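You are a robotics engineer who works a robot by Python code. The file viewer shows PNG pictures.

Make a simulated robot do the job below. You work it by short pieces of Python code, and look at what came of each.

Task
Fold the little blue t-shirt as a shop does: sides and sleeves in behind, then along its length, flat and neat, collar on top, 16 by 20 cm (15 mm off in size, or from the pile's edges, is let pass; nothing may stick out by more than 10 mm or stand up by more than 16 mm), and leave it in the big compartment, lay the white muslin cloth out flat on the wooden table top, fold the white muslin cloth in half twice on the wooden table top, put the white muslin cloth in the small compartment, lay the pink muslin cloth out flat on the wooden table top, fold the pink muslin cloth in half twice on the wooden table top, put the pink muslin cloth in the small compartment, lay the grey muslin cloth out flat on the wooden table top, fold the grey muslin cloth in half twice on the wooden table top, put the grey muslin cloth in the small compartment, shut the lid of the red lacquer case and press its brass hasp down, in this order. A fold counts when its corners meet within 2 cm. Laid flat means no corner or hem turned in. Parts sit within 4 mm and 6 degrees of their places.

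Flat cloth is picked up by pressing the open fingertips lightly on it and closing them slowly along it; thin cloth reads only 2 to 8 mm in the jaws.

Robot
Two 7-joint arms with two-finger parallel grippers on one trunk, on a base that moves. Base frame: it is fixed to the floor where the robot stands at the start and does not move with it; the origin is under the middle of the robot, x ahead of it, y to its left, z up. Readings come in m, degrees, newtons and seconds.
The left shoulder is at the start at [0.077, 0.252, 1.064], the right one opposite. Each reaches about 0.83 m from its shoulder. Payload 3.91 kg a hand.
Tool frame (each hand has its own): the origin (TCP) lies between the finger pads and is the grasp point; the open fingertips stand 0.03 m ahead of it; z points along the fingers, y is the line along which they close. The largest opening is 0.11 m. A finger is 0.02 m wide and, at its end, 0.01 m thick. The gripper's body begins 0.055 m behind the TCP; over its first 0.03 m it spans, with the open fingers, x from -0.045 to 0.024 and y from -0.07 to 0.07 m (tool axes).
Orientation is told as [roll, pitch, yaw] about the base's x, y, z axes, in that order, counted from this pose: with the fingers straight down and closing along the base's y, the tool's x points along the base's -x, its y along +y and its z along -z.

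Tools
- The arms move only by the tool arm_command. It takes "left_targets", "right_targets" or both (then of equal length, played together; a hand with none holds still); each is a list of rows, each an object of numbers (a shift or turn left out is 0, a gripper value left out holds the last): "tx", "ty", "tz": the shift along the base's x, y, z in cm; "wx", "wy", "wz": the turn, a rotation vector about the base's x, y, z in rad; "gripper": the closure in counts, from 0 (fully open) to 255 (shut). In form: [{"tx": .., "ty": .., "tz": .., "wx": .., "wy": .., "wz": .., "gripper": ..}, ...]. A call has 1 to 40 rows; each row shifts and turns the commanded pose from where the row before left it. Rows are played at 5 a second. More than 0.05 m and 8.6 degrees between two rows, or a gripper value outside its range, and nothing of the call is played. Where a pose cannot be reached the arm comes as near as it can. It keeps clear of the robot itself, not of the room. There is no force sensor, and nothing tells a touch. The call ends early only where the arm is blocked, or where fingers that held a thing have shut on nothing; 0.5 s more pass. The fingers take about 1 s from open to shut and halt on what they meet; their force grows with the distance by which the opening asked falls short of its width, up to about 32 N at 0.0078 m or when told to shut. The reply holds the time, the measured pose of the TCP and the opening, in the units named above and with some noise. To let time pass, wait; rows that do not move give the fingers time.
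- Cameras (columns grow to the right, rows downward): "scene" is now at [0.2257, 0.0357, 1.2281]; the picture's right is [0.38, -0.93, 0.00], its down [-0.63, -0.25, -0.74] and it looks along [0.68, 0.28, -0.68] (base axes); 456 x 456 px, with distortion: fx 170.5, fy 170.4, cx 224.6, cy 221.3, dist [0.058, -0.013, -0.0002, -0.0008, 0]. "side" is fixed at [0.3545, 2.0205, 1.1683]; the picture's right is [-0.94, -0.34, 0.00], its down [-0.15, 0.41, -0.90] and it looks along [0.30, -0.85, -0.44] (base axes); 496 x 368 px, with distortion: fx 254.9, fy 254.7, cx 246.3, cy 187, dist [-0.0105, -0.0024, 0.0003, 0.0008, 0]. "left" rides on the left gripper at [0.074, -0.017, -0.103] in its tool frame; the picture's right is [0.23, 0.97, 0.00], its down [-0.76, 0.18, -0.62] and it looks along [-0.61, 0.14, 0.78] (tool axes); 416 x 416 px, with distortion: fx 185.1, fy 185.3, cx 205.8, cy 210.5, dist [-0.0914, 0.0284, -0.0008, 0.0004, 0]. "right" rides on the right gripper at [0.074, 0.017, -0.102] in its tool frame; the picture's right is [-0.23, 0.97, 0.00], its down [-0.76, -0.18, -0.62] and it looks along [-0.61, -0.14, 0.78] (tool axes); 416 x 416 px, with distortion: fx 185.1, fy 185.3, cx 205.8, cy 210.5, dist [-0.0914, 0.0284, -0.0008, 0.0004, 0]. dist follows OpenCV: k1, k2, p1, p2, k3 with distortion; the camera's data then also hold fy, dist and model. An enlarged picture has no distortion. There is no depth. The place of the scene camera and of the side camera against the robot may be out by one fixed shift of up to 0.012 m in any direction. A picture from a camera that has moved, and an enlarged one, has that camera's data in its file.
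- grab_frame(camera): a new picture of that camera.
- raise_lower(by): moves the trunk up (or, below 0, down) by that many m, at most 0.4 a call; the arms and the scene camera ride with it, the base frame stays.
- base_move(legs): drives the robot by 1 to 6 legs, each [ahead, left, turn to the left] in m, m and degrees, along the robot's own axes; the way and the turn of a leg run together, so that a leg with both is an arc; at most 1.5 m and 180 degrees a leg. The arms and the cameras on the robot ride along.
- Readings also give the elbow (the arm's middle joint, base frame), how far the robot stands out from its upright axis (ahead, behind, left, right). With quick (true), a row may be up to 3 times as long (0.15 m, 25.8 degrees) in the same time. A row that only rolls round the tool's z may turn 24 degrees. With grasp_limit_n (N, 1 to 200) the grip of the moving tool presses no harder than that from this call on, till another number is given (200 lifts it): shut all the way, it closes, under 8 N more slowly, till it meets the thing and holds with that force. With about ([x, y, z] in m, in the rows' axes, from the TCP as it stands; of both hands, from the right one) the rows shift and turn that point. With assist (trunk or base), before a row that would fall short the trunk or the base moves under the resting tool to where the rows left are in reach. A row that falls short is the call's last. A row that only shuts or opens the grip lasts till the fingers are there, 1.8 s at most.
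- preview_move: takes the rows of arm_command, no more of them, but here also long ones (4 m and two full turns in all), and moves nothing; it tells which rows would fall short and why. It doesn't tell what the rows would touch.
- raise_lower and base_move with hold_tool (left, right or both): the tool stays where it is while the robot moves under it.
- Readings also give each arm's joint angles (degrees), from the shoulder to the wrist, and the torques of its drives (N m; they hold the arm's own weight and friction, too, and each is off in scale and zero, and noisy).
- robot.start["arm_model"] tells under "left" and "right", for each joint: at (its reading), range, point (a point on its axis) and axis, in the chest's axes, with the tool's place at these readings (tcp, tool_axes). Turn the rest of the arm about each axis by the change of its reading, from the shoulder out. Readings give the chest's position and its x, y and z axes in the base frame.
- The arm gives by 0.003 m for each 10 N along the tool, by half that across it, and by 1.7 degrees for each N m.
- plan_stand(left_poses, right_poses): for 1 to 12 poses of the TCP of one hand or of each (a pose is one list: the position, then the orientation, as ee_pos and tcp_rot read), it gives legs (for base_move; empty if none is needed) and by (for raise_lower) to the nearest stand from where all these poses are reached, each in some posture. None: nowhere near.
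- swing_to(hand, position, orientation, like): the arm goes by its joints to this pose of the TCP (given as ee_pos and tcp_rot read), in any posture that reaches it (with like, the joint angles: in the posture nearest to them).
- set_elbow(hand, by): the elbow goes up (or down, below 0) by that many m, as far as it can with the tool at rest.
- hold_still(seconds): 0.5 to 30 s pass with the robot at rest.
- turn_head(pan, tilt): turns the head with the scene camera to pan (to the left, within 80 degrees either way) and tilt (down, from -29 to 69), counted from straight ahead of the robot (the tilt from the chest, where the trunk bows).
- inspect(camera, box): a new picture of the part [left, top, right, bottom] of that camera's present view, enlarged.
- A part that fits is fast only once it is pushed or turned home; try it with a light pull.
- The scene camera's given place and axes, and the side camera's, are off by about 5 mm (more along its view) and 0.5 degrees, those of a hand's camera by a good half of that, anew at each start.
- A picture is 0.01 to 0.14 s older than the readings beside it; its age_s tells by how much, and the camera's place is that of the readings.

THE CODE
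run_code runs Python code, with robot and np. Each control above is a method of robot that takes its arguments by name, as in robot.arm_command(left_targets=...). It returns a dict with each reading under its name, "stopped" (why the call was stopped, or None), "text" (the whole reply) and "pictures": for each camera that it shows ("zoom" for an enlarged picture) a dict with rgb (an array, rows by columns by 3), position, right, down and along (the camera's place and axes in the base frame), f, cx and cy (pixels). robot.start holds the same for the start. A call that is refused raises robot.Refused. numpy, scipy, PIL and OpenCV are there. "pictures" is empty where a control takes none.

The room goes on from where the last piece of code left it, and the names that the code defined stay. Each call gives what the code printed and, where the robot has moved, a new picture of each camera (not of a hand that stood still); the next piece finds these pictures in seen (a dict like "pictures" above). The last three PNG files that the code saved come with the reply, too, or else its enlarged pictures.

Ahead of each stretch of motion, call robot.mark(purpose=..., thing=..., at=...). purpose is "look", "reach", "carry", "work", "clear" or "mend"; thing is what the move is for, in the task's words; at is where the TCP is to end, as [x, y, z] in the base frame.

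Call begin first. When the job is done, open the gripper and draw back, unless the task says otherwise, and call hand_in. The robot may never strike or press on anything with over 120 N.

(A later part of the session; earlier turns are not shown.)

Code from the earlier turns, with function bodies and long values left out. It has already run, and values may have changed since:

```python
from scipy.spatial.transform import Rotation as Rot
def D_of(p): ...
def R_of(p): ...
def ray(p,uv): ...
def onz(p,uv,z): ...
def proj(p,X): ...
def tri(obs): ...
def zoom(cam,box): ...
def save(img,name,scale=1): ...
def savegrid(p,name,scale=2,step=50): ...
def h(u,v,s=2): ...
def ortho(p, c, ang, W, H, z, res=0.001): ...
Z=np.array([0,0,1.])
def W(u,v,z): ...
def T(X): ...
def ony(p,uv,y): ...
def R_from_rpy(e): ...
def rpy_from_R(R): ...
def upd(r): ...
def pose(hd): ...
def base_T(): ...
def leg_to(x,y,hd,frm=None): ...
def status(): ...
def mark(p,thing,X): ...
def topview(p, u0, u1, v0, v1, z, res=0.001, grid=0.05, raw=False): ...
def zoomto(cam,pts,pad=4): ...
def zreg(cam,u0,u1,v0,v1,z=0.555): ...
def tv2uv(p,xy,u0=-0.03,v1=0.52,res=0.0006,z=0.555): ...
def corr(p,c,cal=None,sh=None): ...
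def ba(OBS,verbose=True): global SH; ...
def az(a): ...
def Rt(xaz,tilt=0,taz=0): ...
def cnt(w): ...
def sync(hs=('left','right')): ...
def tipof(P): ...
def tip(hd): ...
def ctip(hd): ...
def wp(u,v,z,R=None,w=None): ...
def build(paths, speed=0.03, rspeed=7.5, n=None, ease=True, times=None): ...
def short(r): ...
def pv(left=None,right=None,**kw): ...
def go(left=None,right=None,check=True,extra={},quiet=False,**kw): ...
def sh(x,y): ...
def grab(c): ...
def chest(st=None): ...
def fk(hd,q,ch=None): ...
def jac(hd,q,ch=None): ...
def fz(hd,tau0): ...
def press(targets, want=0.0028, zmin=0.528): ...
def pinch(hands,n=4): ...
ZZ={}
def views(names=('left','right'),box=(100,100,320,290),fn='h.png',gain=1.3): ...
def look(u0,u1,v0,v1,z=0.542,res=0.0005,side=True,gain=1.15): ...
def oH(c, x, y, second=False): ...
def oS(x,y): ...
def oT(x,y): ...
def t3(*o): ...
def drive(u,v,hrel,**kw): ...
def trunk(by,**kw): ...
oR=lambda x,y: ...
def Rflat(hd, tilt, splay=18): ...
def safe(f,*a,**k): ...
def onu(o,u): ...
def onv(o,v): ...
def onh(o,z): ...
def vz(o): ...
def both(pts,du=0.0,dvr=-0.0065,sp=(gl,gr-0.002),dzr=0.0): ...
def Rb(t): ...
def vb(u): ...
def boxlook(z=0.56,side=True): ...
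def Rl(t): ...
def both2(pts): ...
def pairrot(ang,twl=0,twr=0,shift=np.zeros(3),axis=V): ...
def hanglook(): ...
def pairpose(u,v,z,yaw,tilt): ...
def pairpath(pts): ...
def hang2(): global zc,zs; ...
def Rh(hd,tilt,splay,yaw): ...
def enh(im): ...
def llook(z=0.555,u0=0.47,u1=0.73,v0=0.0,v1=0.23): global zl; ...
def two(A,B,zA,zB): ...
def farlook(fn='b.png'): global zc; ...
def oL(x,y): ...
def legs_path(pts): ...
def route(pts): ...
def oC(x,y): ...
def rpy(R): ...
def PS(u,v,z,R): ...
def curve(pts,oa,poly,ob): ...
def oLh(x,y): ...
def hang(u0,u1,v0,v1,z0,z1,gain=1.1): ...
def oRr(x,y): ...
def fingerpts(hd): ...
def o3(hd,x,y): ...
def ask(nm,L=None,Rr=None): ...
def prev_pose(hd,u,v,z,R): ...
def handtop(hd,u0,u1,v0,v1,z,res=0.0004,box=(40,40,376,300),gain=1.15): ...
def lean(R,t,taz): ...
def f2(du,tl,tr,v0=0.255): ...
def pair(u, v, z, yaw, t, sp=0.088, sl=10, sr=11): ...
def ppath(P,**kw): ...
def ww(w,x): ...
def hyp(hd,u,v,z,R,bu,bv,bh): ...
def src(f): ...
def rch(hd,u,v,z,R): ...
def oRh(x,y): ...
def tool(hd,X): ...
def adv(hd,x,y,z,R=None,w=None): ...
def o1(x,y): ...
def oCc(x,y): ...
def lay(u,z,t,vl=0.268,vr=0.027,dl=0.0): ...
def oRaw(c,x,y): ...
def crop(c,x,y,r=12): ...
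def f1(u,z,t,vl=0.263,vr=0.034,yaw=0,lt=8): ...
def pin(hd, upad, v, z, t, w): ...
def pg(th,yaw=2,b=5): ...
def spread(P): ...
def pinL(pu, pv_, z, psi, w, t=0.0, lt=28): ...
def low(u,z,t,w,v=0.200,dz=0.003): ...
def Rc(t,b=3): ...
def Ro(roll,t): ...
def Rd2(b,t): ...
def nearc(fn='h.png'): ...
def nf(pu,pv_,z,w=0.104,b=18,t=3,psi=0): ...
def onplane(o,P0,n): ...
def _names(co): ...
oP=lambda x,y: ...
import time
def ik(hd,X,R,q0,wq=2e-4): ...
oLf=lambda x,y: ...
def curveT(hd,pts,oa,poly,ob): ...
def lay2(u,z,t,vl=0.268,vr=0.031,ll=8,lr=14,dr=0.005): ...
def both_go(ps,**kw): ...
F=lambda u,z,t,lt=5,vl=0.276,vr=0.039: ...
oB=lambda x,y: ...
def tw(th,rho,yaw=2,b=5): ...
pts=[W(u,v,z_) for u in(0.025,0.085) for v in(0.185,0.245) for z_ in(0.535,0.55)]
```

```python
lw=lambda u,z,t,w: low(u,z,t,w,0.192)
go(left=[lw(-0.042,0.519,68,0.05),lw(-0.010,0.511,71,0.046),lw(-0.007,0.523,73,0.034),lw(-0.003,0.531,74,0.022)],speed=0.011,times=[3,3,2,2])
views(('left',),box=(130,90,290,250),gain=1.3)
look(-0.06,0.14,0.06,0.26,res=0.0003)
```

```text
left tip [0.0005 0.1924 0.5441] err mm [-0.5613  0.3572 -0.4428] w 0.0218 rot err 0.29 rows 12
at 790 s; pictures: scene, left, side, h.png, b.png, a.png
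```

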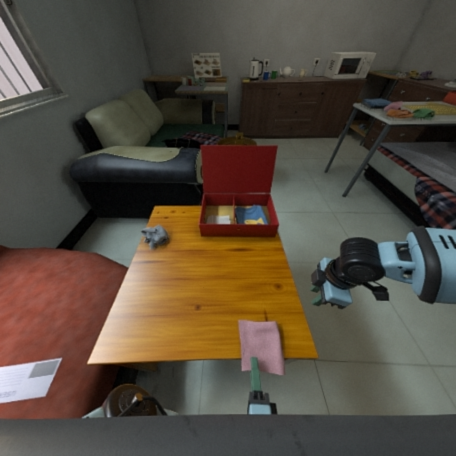

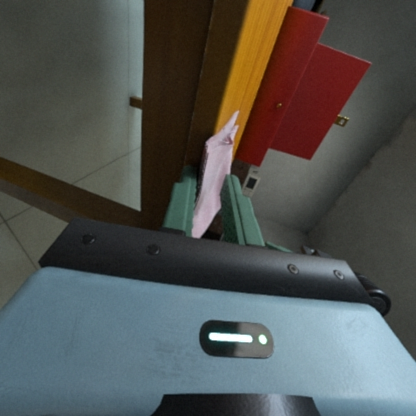

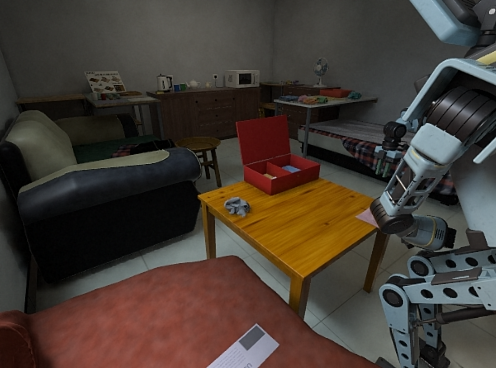

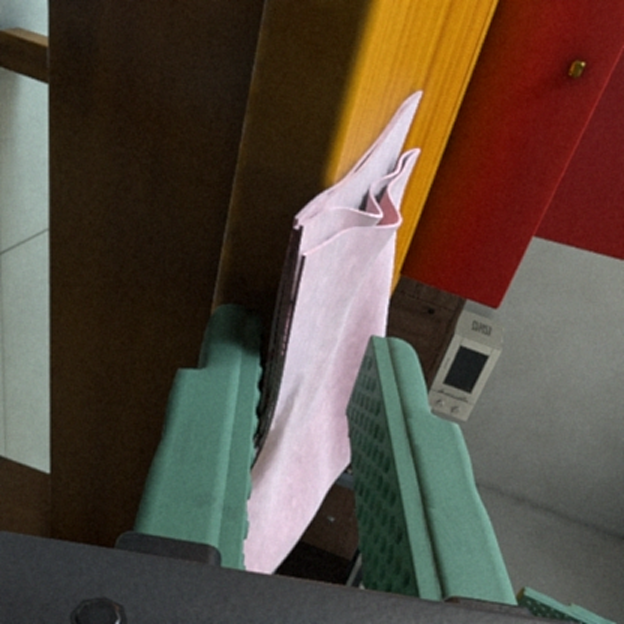

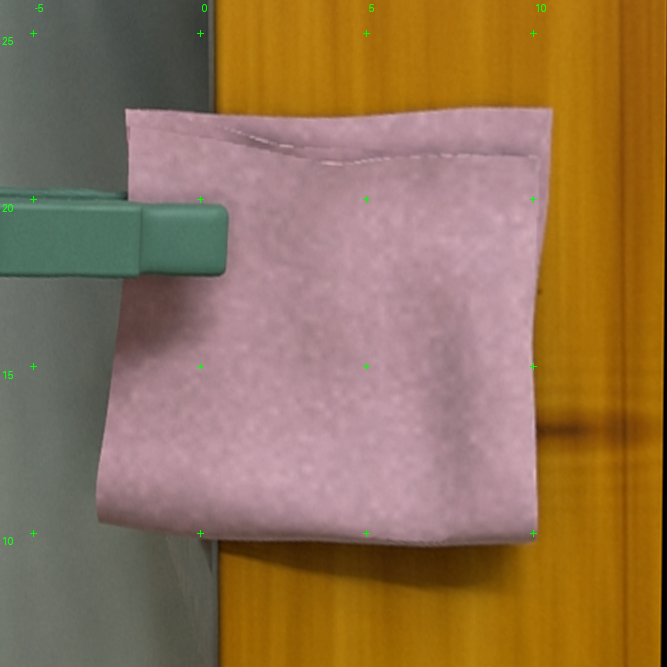

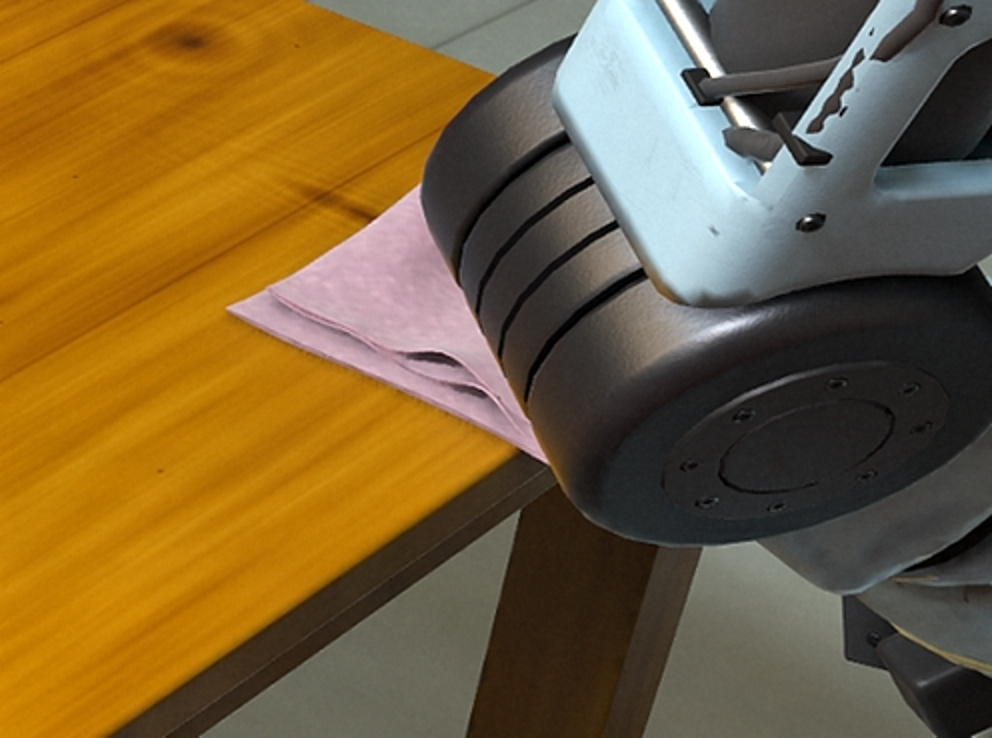

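```python
go(left=[wp(0.0003,0.192,0.5410,None,0.0)],n=4,ease=False)
views(('left',),box=(130,90,290,250),gain=1.3,fn='a.png')
def Ru(b,t): return lean(Rt(90,b,90),t,0)
mark('carry','pink muslin cloth',W(0.66,0.335,0.60))
go(left=[wp(0.008,0.192,0.572,Ru(0,58)),wp(0.035,0.19,0.618,Ru(6,38)),wp(0.08,0.185,0.662,Ru(14,22)),wp(0.15,0.20,0.72,Ru(18,16))],speed=0.02,rspeed=6)
views(('left',),box=(130,90,290,250),gain=1.3)
ZZ['scene']=corr(zoomto('scene',[W(u,v,z_) for u in(0.10,0.22) for v in(0.08,0.26) for z_ in(0.58,0.74)]),'scene'); save(np.clip(ZZ['scene']['rgb']*1.2,0,255),'b.png',2); status()
```

```text
left tip [0.0005 0.1917 0.5423] err mm [ 0.2329 -0.2656  1.2844] w 0.0031 rot err 0.72 rows 4
left tip [0.1492 0.2    0.7198] err mm [-0.7746  0.0409 -0.2355] w 0.0031 rot err 0.26 rows 16
t 795.6 stopped None base [ -0.2935   0.2718 -90.2   ] chest [-0.2343  0.2709  1.073 ] travel [-0.325, 0.189]
left [0.1413 0.1909 0.7472] w 0.0031 q [104.6, -9.1, -97.1, 84.0, 59.0, -103.6, 6.9] elbow [0.0906 0.4393 0.9601]
right [ 0.1293 -0.0018  0.6995] w 0.0296 q [119.1, 56.2, -118.9, 116.8, 73.4, -59.7, -10.2] elbow [-0.0137 -0.2445  1.036 ]
at 796 s; pictures: scene, left, side, a.png, h.png, b.png
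```

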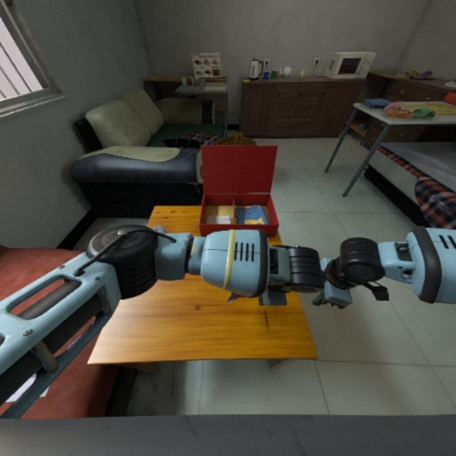

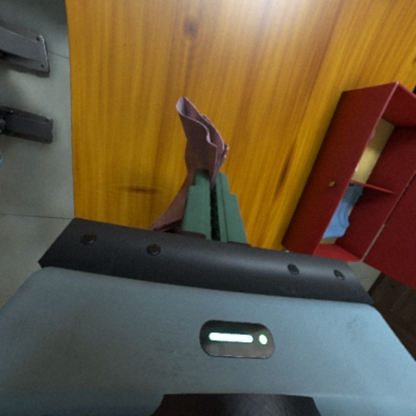

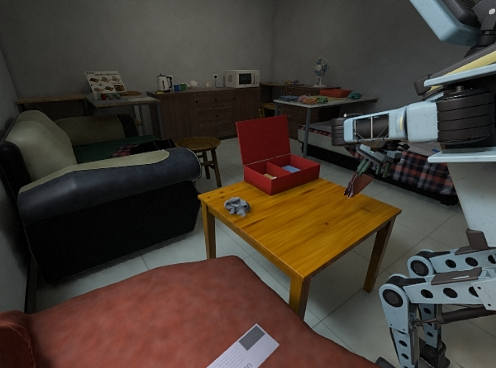

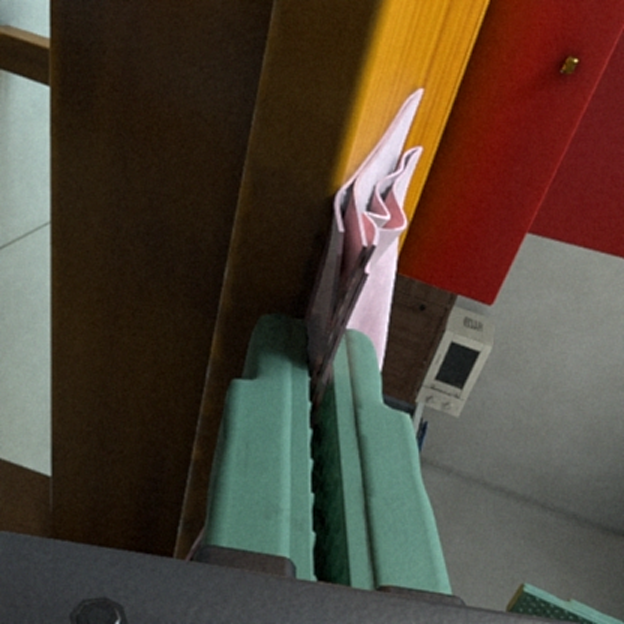

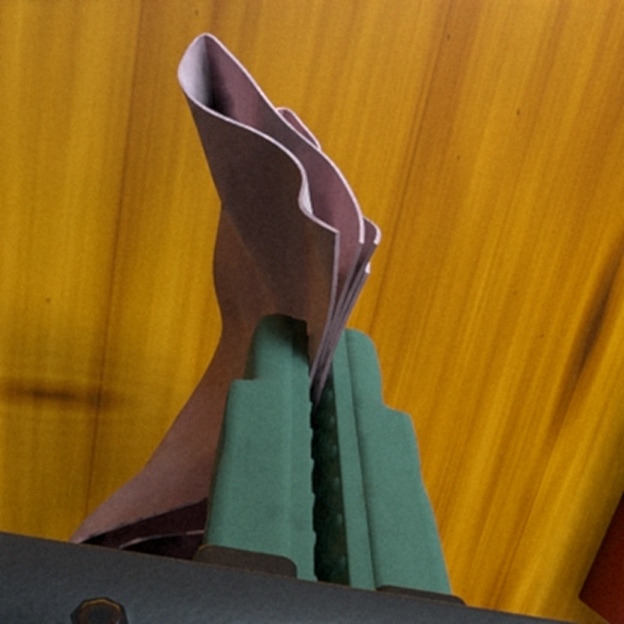

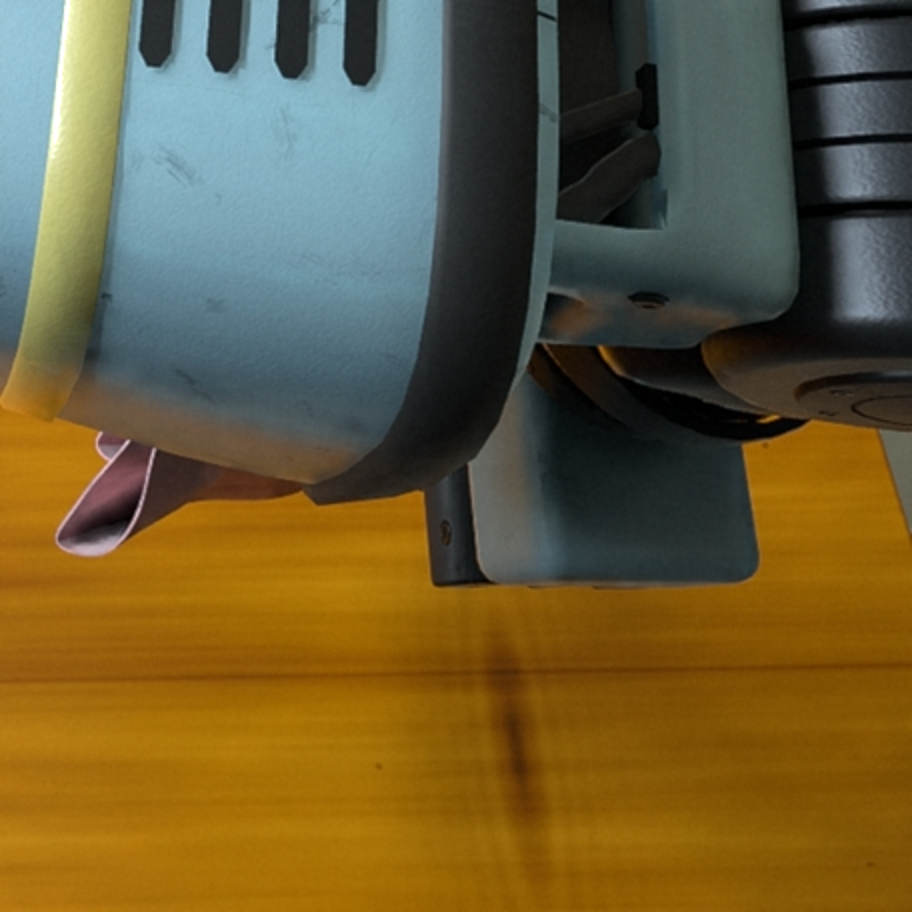

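```python
for tg,Rr_ in(((0.69,0.32,0.665),Ru(15,35)),((0.69,0.33,0.665),Ru(5,42)),((0.68,0.33,0.65),Ru(0,44)),((0.62,0.335,0.61),Ru(0,38)),((0.58,0.335,0.60),Ru(0,28))):
    print(tg,hyp('left',*tg,Rr_,-0.288,0.275,-135))
pts=[W(u,v,z_) for u in(0.08,0.22) for v in(0.10,0.25) for z_ in(0.59,0.75)]
ZZ['side']=corr(zoomto('side',pts),'side'); save(np.clip(ZZ['side']['rgb']*1.7,0,255),'a.png',2)
```

```text
(0.69, 0.32, 0.665) trunk -0.1
(0.69, 0.33, 0.665) trunk -0.15
(0.68, 0.33, 0.65) ok
(0.62, 0.335, 0.61) ok
(0.58, 0.335, 0.6) ok
at 796 s; pictures: scene, side, a.png
```

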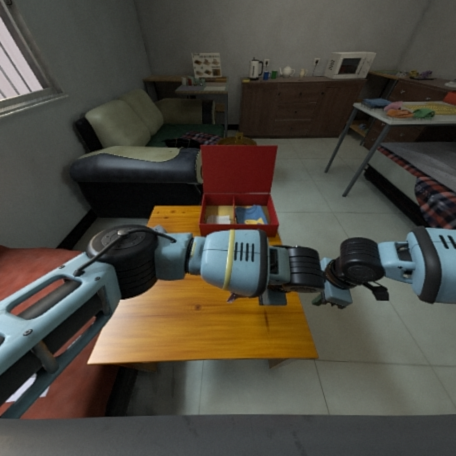

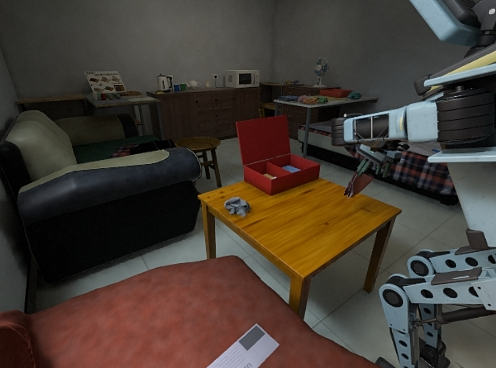

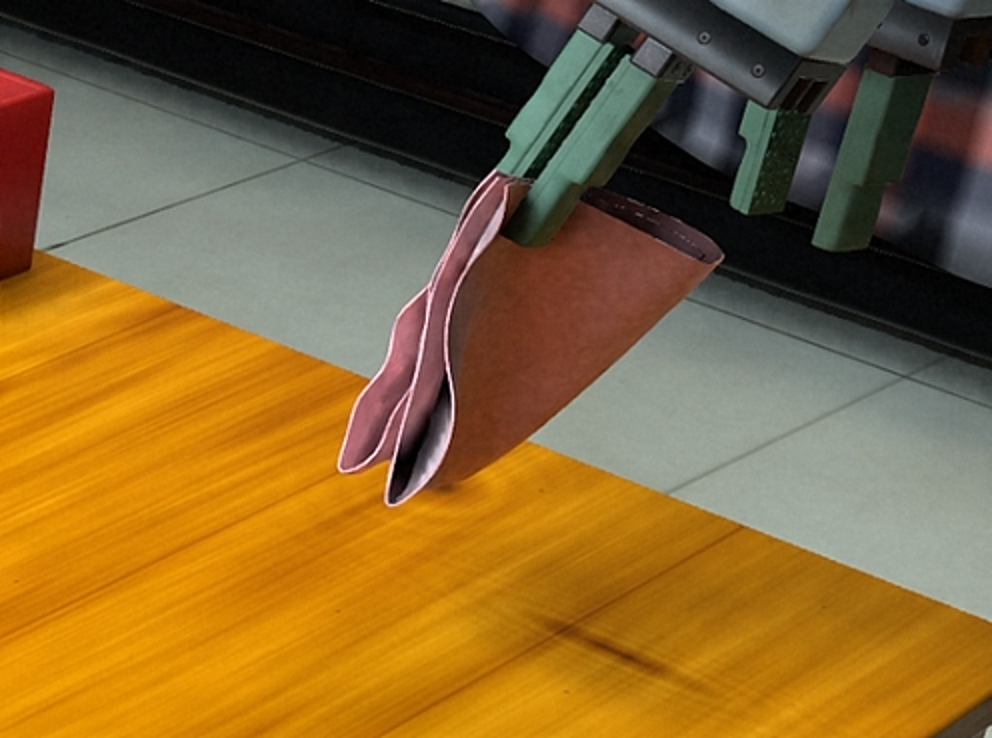

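```python
tp_=tip('left')
for nm,s,hh in(('low far',(392,505),(205,35)),('up far',(342,472),(283,109)),('fold near',(725,258),(72,541)),('closed',(445,490),(216,280)),('T4',(505,183),(336,232))):
    X,e=t3(oS(*s),oH('left',*hh)); print(nm,(X-tp_).round(3),e,tool('left',X))
go(left=[wp(0.25,0.31,0.75,Ru(10,20)),wp(0.33,0.40,0.765,Ru(5,22))],speed=0.03)
drive(-0.288,0.275,-135,hold_tool='left')
upd(robot.turn_head(pan=50,tilt=45)); status()
```

```text
low far [-0.018  0.071 -0.084] [0.3 0.3] [ 0.0442 -0.0409  0.0939]
up far [ 0.009  0.059 -0.086] [0. 0.] [ 0.0302 -0.0154  0.0995]
fold near [-0.05  -0.052 -0.011] [5.6 5.6] [-0.049  -0.0508 -0.0192]
closed [ 0.001  0.003 -0.108] [2.1 2.1] [-0.0289 -0.0285  0.0997]
T4 [-0.014  0.029  0.026] [0.1 0.1] [ 0.0368 -0.0059 -0.0185]
left tip [0.3297 0.4006 0.7649] err mm [-0.3405  0.5861 -0.0669] w 0.0031 rot err 0.25 rows 11
t 807.0 stopped None base [  -0.2895    0.272  -135.5   ] chest [-0.2471  0.232   1.0737] travel [-0.326, 0.188]
left [0.3188 0.3938 0.7924] w 0.0031 q [104.4, 101.3, -94.5, 131.6, 53.7, -73.1, -4.0] elbow [0.1569 0.654  1.072 ]
right [-0.1844 -0.2179  0.6997] w 0.0296 q [119.0, 56.2, -119.0, 116.8, 73.4, -59.7, -10.2] elbow [-0.4583 -0.2873  1.0369]
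at 807 s; pictures: scene, right, left, side
```

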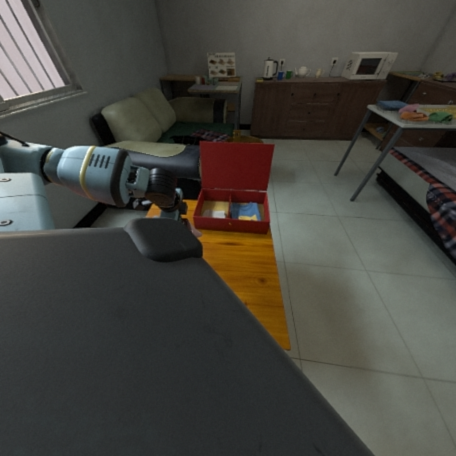

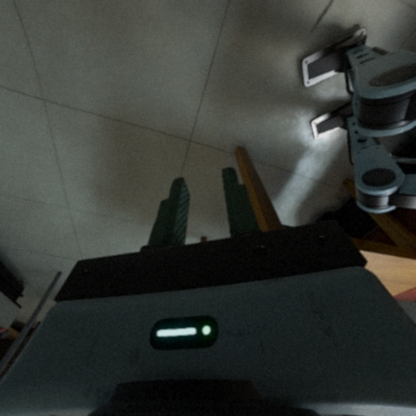

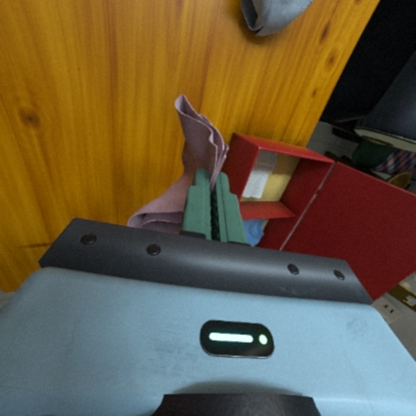

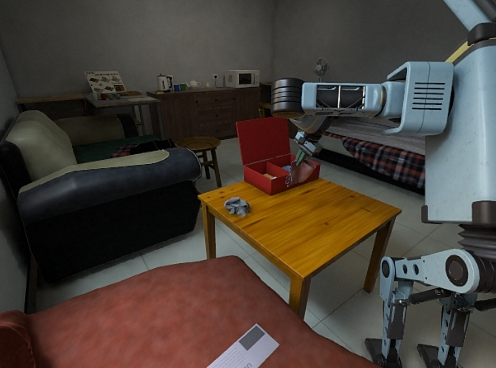

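```python
for u_ in(0.66,0.675):
    for b_,t_ in((18,30),(14,36),(10,40),(20,40)):
        print(u_,b_,t_,rch('left',u_,0.312,0.70,Ru(b_,t_)),rch('left',u_,0.312,0.65,Ru(b_,t_)))
```

```text
0.66 18 30 trunk -0.05 trunk -0.2
0.66 14 36 ok trunk -0.15
0.66 10 40 ok ok
0.66 20 40 ok trunk -0.15
0.675 18 30 trunk -0.1 trunk -0.1
0.675 14 36 trunk -0.15 trunk -0.05
0.675 10 40 ok trunk -0.15
0.675 20 40 trunk -0.15 trunk -0.2
at 807 s; pictures: scene, side
```

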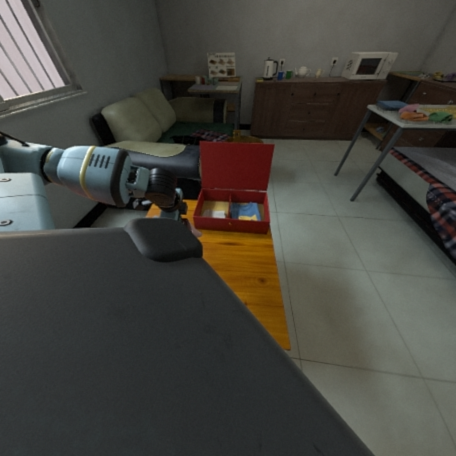

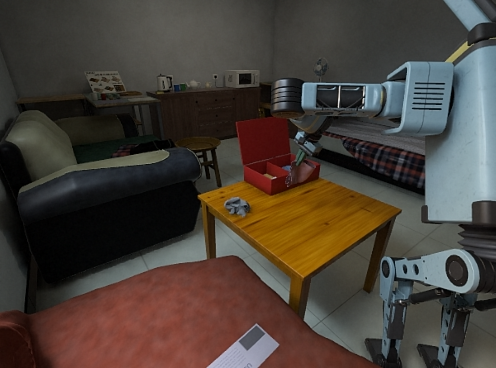

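```python
trunk(-0.2,hold_tool='left')
go(left=[wp(0.47,0.34,0.785,Ru(14,20)),wp(0.62,0.305,0.76,Ru(20,20)),wp(0.688,0.30,0.70,Ru(20,20)),wp(0.692,0.30,0.665,Ru(20,20))],speed=0.025)
status(); time.sleep(1.0)
hang(0.58,0.73,0.22,0.39,0.54,0.70)
views(('left',),box=(110,60,330,280),gain=1.3)
```

```text
Traceback (most recent call last):
  File "code353", line 2, in <module>
    go(left=[wp(0.47,0.34,0.785,Ru(14,20)),wp(0.62,0.305,0.76,Ru(20,20)),wp(0.688,0.30,0.70,Ru(20,20)),wp(0.692,0.30,0.665,Ru(20,20))],speed=0.025)
    ~~^^^^^^^^^^^^^^^^^^^^^^^^^^^^^^^^^^^^^^^^^^^^^^^^^^^^^^^^^^^^^^^^^^^^^^^^^^^^^^^^^^^^^^^^^^^^^^^^^^^^^^^^^^^^^^^^^^^^^^^^^^^^^^^^^^^^^^^^^^^^^
  File "code14", line 65, in go
    if short(r): raise RuntimeError('preview: '+r['text'])
                 ^^^^^^^^^^^^^^^^^^^^^^^^^^^^^^^^^^^^^^^^^
RuntimeError: preview: left hand would fall short: row 16, 17 (row 16: the arm is stretched; short by 0.006 m and 0.0 degrees; the last pose is in reach with the trunk moved by -0.1 m; with assist the robot looks for a place from which the rows are in reach)
at 811 s; pictures: scene, right, side
```

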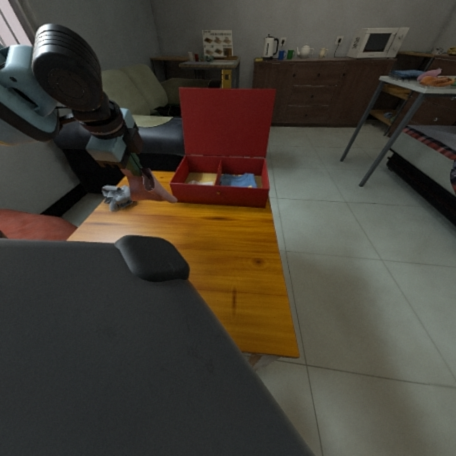

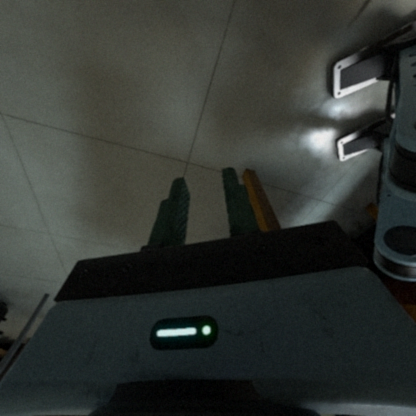

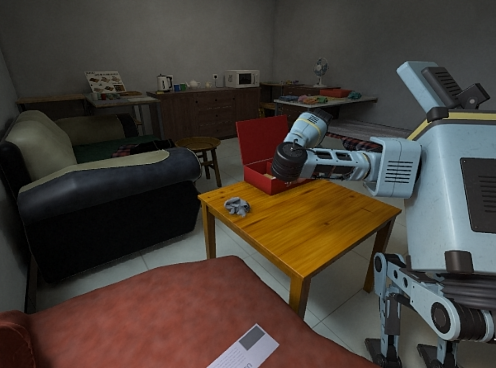

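```python
status()
go(left=[wp(0.47,0.34,0.785,Ru(14,22)),wp(0.62,0.305,0.76,Ru(19,24)),wp(0.684,0.30,0.70,Ru(19,26)),wp(0.687,0.30,0.665,Ru(19,27))],speed=0.025)
status(); time.sleep(1.0)
hang(0.58,0.73,0.22,0.39,0.54,0.70)
views(('left',),box=(110,60,330,280),gain=1.3)
```

```text
t 810.7 stopped None base [  -0.2895    0.272  -135.5   ] chest [-0.2122  0.1966  0.8722] travel [-0.126, 0.388]
left [0.3187 0.3941 0.7929] w 0.0031 q [124.5, 111.9, -58.6, 136.9, 86.5, -100.7, -20.5] elbow [0.1375 0.6549 0.889 ]
right [-0.1847 -0.2182  0.5005] w 0.0296 q [87.1, 63.0, -70.3, 126.4, 61.4, -80.5, -13.5] elbow [-0.4942 -0.2808  0.7379]
left tip [0.6867 0.2998 0.664 ] err mm [-0.3166 -0.2439 -0.9869] w 0.0031 rot err 0.14 rows 19
t 814.9 stopped None base [  -0.2895    0.272  -135.5   ] chest [-0.2125  0.197   0.8726] travel [-0.126, 0.388]
left [0.6738 0.29   0.6893] w 0.0031 q [123.9, 48.1, -63.9, 33.9, 40.8, -81.9, -55.5] elbow [0.3103 0.3522 0.8321]
right [-0.1847 -0.218   0.4997] w 0.0296 q [87.0, 63.0, -70.5, 126.2, 61.3, -80.4, -13.5] elbow [-0.4942 -0.2808  0.7379]
at 816 s; pictures: scene, left, side, b.png, a.png, h.png
```

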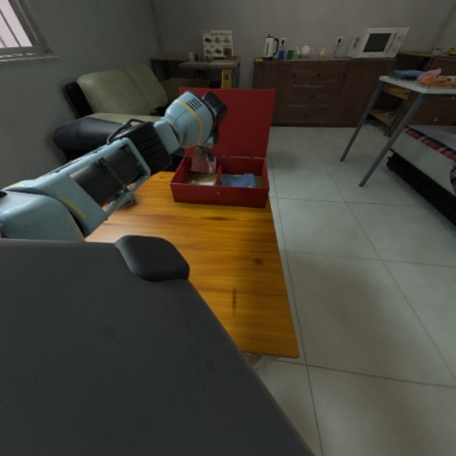

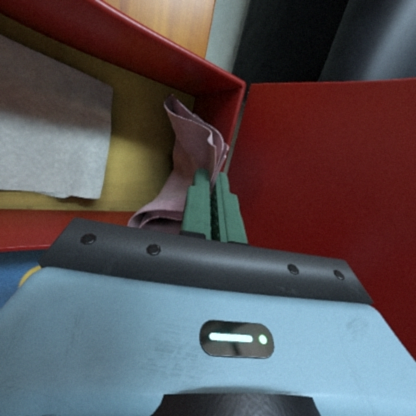

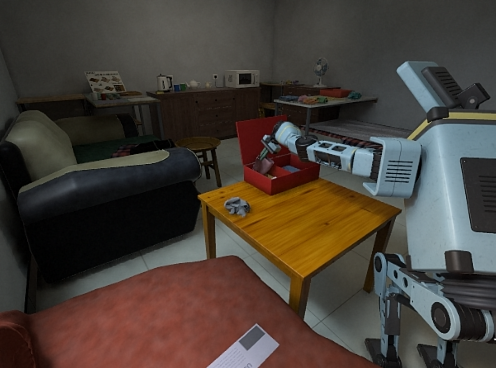

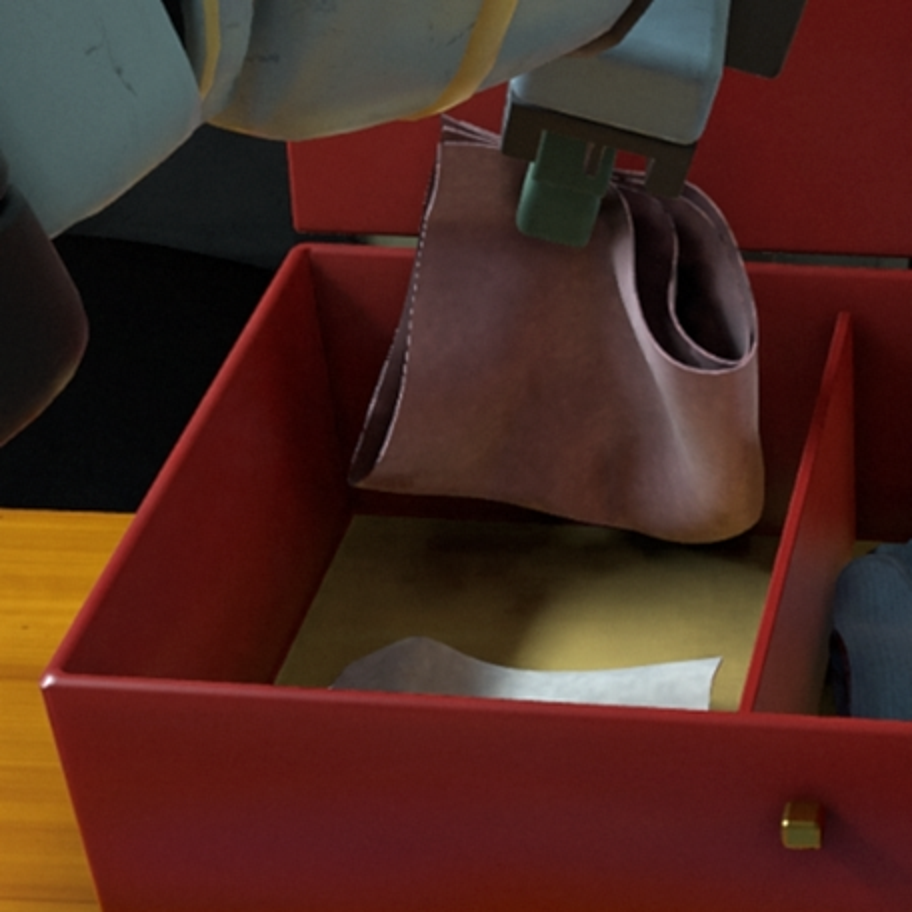

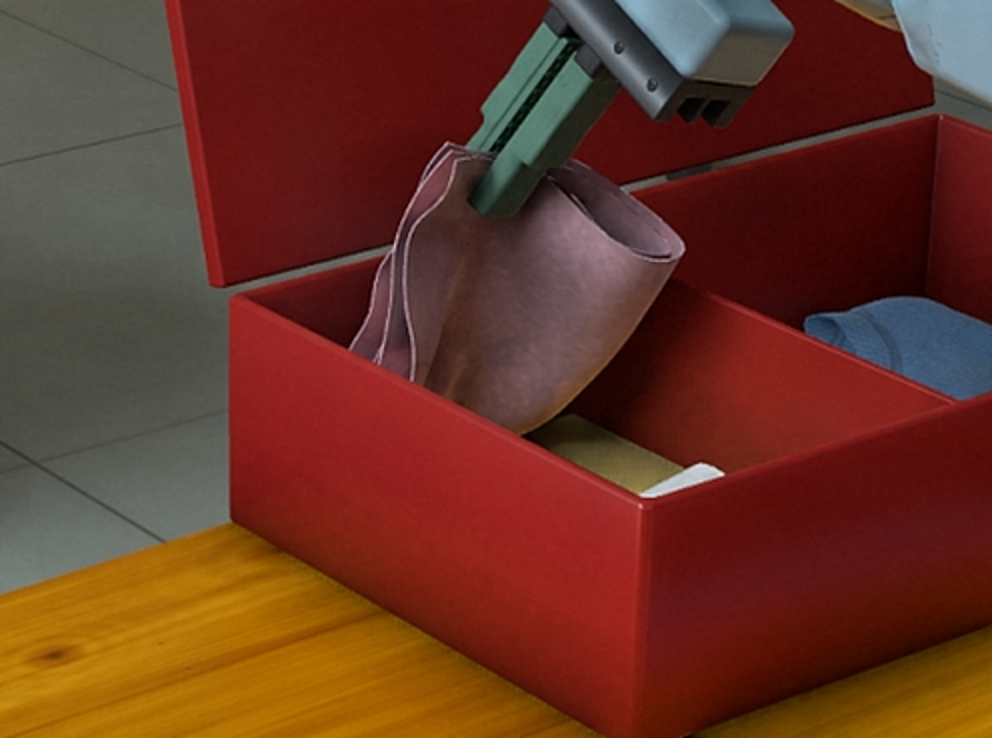

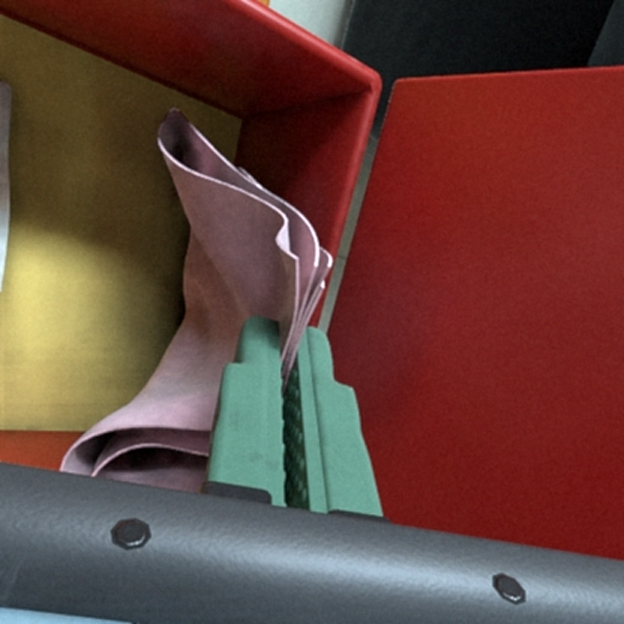

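```python
go(left=[wp(0.684,0.305,0.653,Ru(15,27)),wp(0.668,0.32,0.645,Ru(7,29)),wp(0.645,0.331,0.636,Ru(2,32))],speed=0.009)
hang(0.58,0.73,0.22,0.39,0.54,0.68)
views(('left',),box=(110,60,330,280),gain=1.3)
```

```text
left tip [0.6449 0.3311 0.6355] err mm [-0.0836  0.0534 -0.5338] w 0.0031 rot err 0.3 rows 9
at 818 s; pictures: scene, left, side, b.png, a.png, h.png
```

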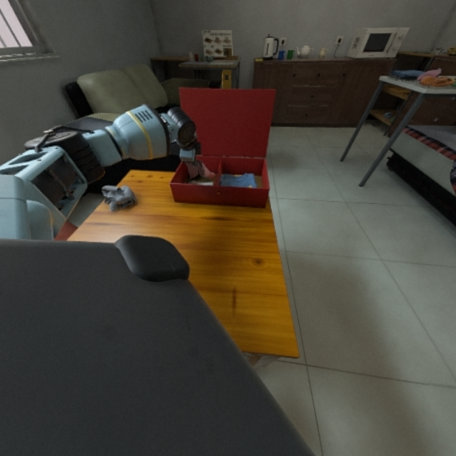

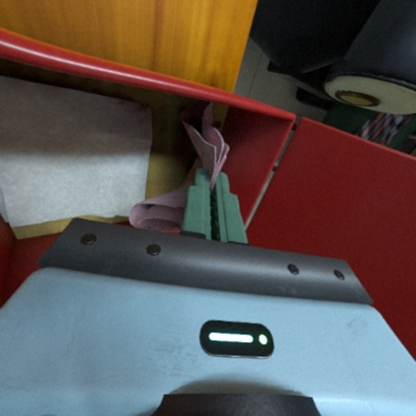

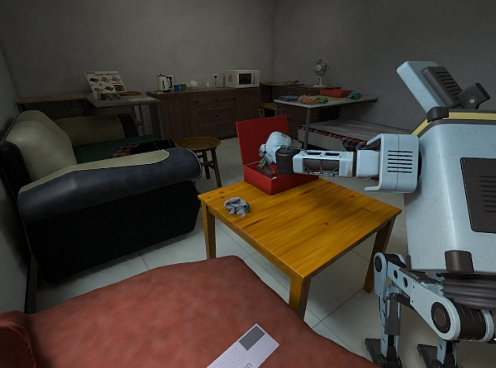

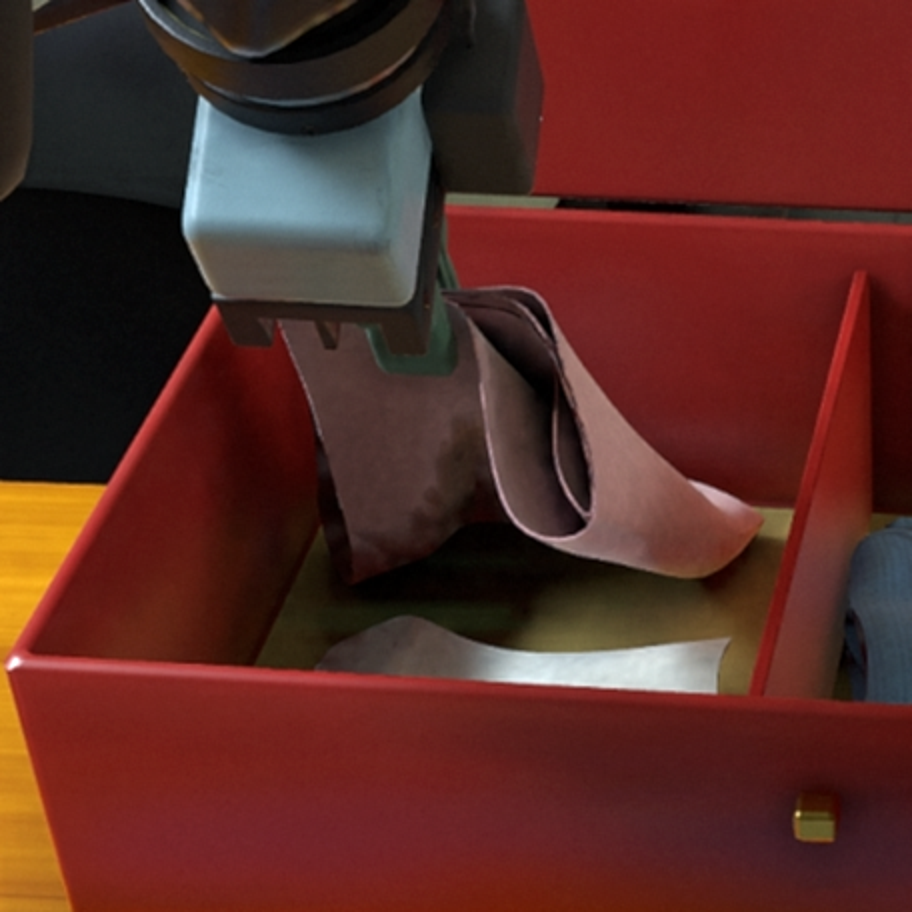

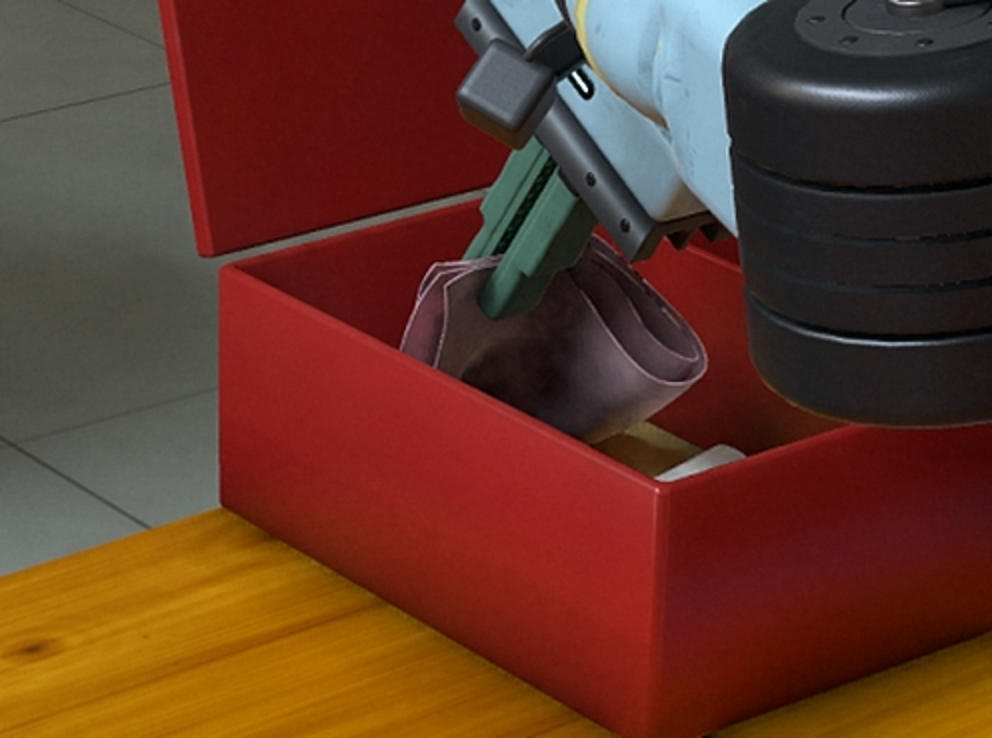

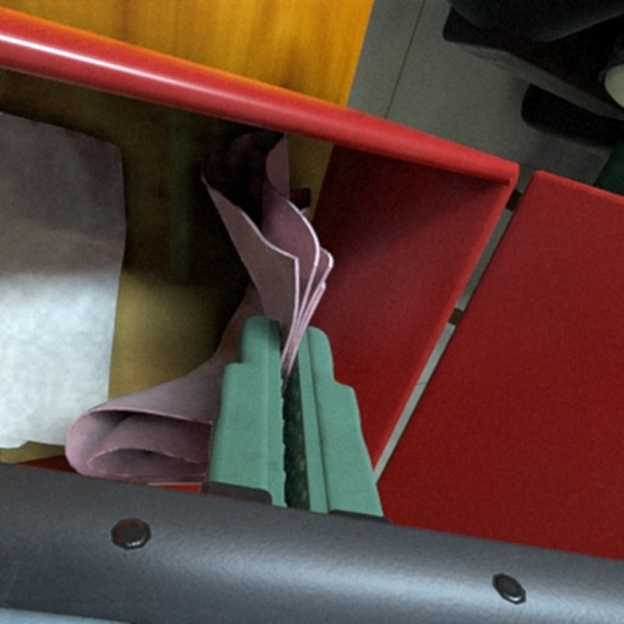

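```python
print(t3(oC(560,541),oS(690,388),oH('left',70,445)))
def Ry(b,t,yaw): return Rot.from_rotvec(Z*np.radians(yaw)).as_matrix()@Ru(b,t)
go(left=[wp(0.625,0.326,0.629,Ry(3,32,5)),wp(0.603,0.323,0.618,Ry(3,32,8))],speed=0.009)
hang(0.54,0.73,0.22,0.39,0.54,0.66)
views(('left',),box=(110,60,330,280),gain=1.4)
```

```text
(array([0.5892, 0.2844, 0.603 ]), array([0.7, 1.2, 1.6]))
left tip [0.6031 0.3231 0.6171] err mm [ 0.0908  0.1019 -0.8744] w 0.0031 rot err 0.28 rows 7
at 820 s; pictures: scene, left, side, b.png, a.png, h.png
```

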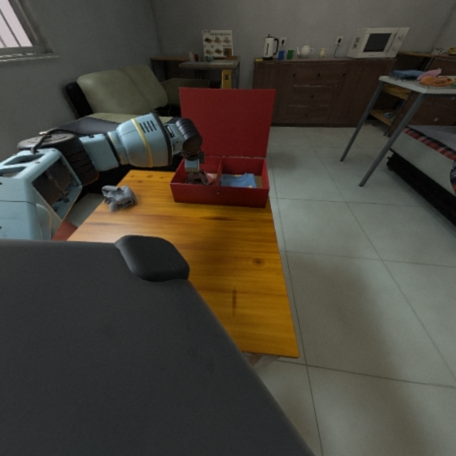

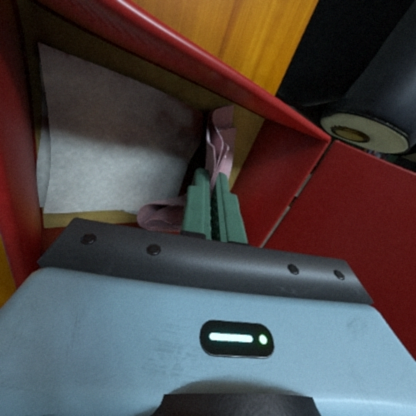

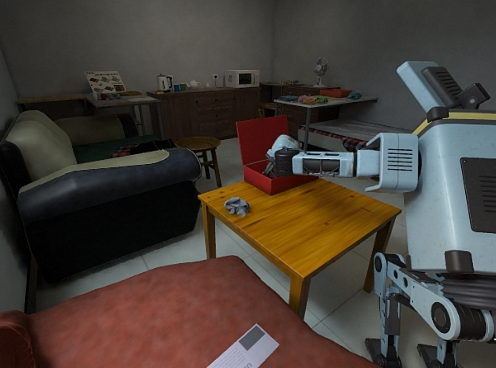

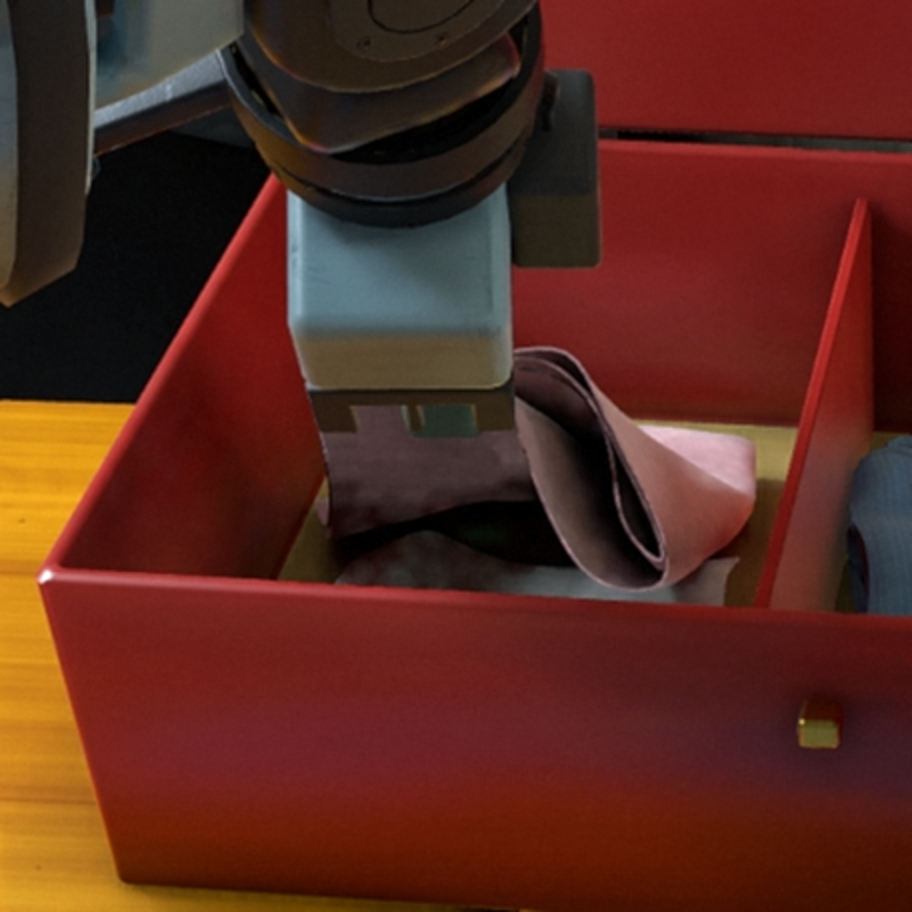

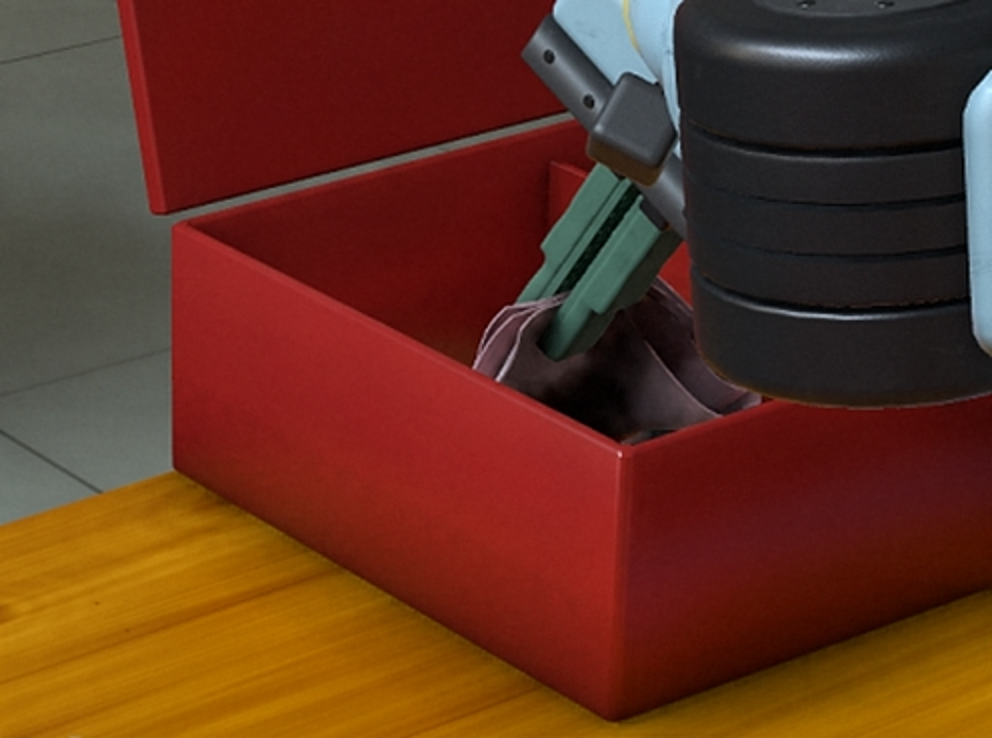

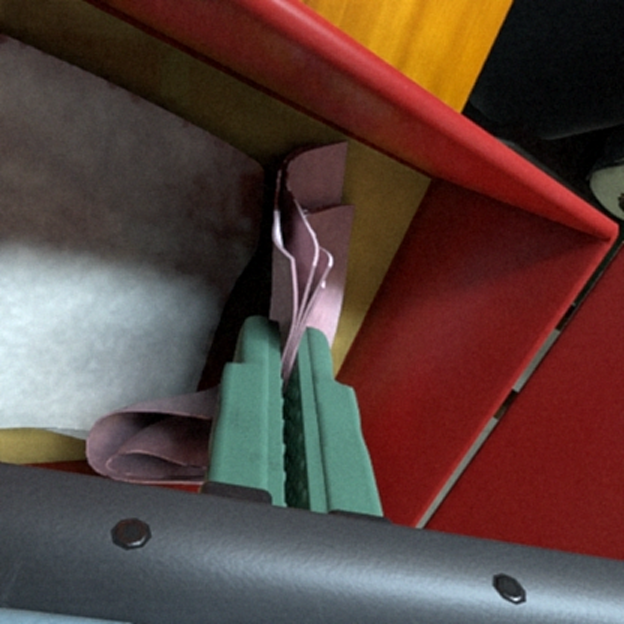

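```python
go(left=[wp(0.585,0.326,0.612,Ry(2,31,8)),wp(0.570,0.331,0.600,Ry(1,27,6))],speed=0.009)
hang(0.52,0.71,0.22,0.39,0.54,0.65)
views(('left',),box=(110,60,330,280),gain=1.4)
```

```text
left tip [0.5703 0.3303 0.5991] err mm [ 0.255  -0.6944 -0.8559] w 0.0031 rot err 0.34 rows 6
at 821 s; pictures: scene, left, side, b.png, a.png, h.png
```

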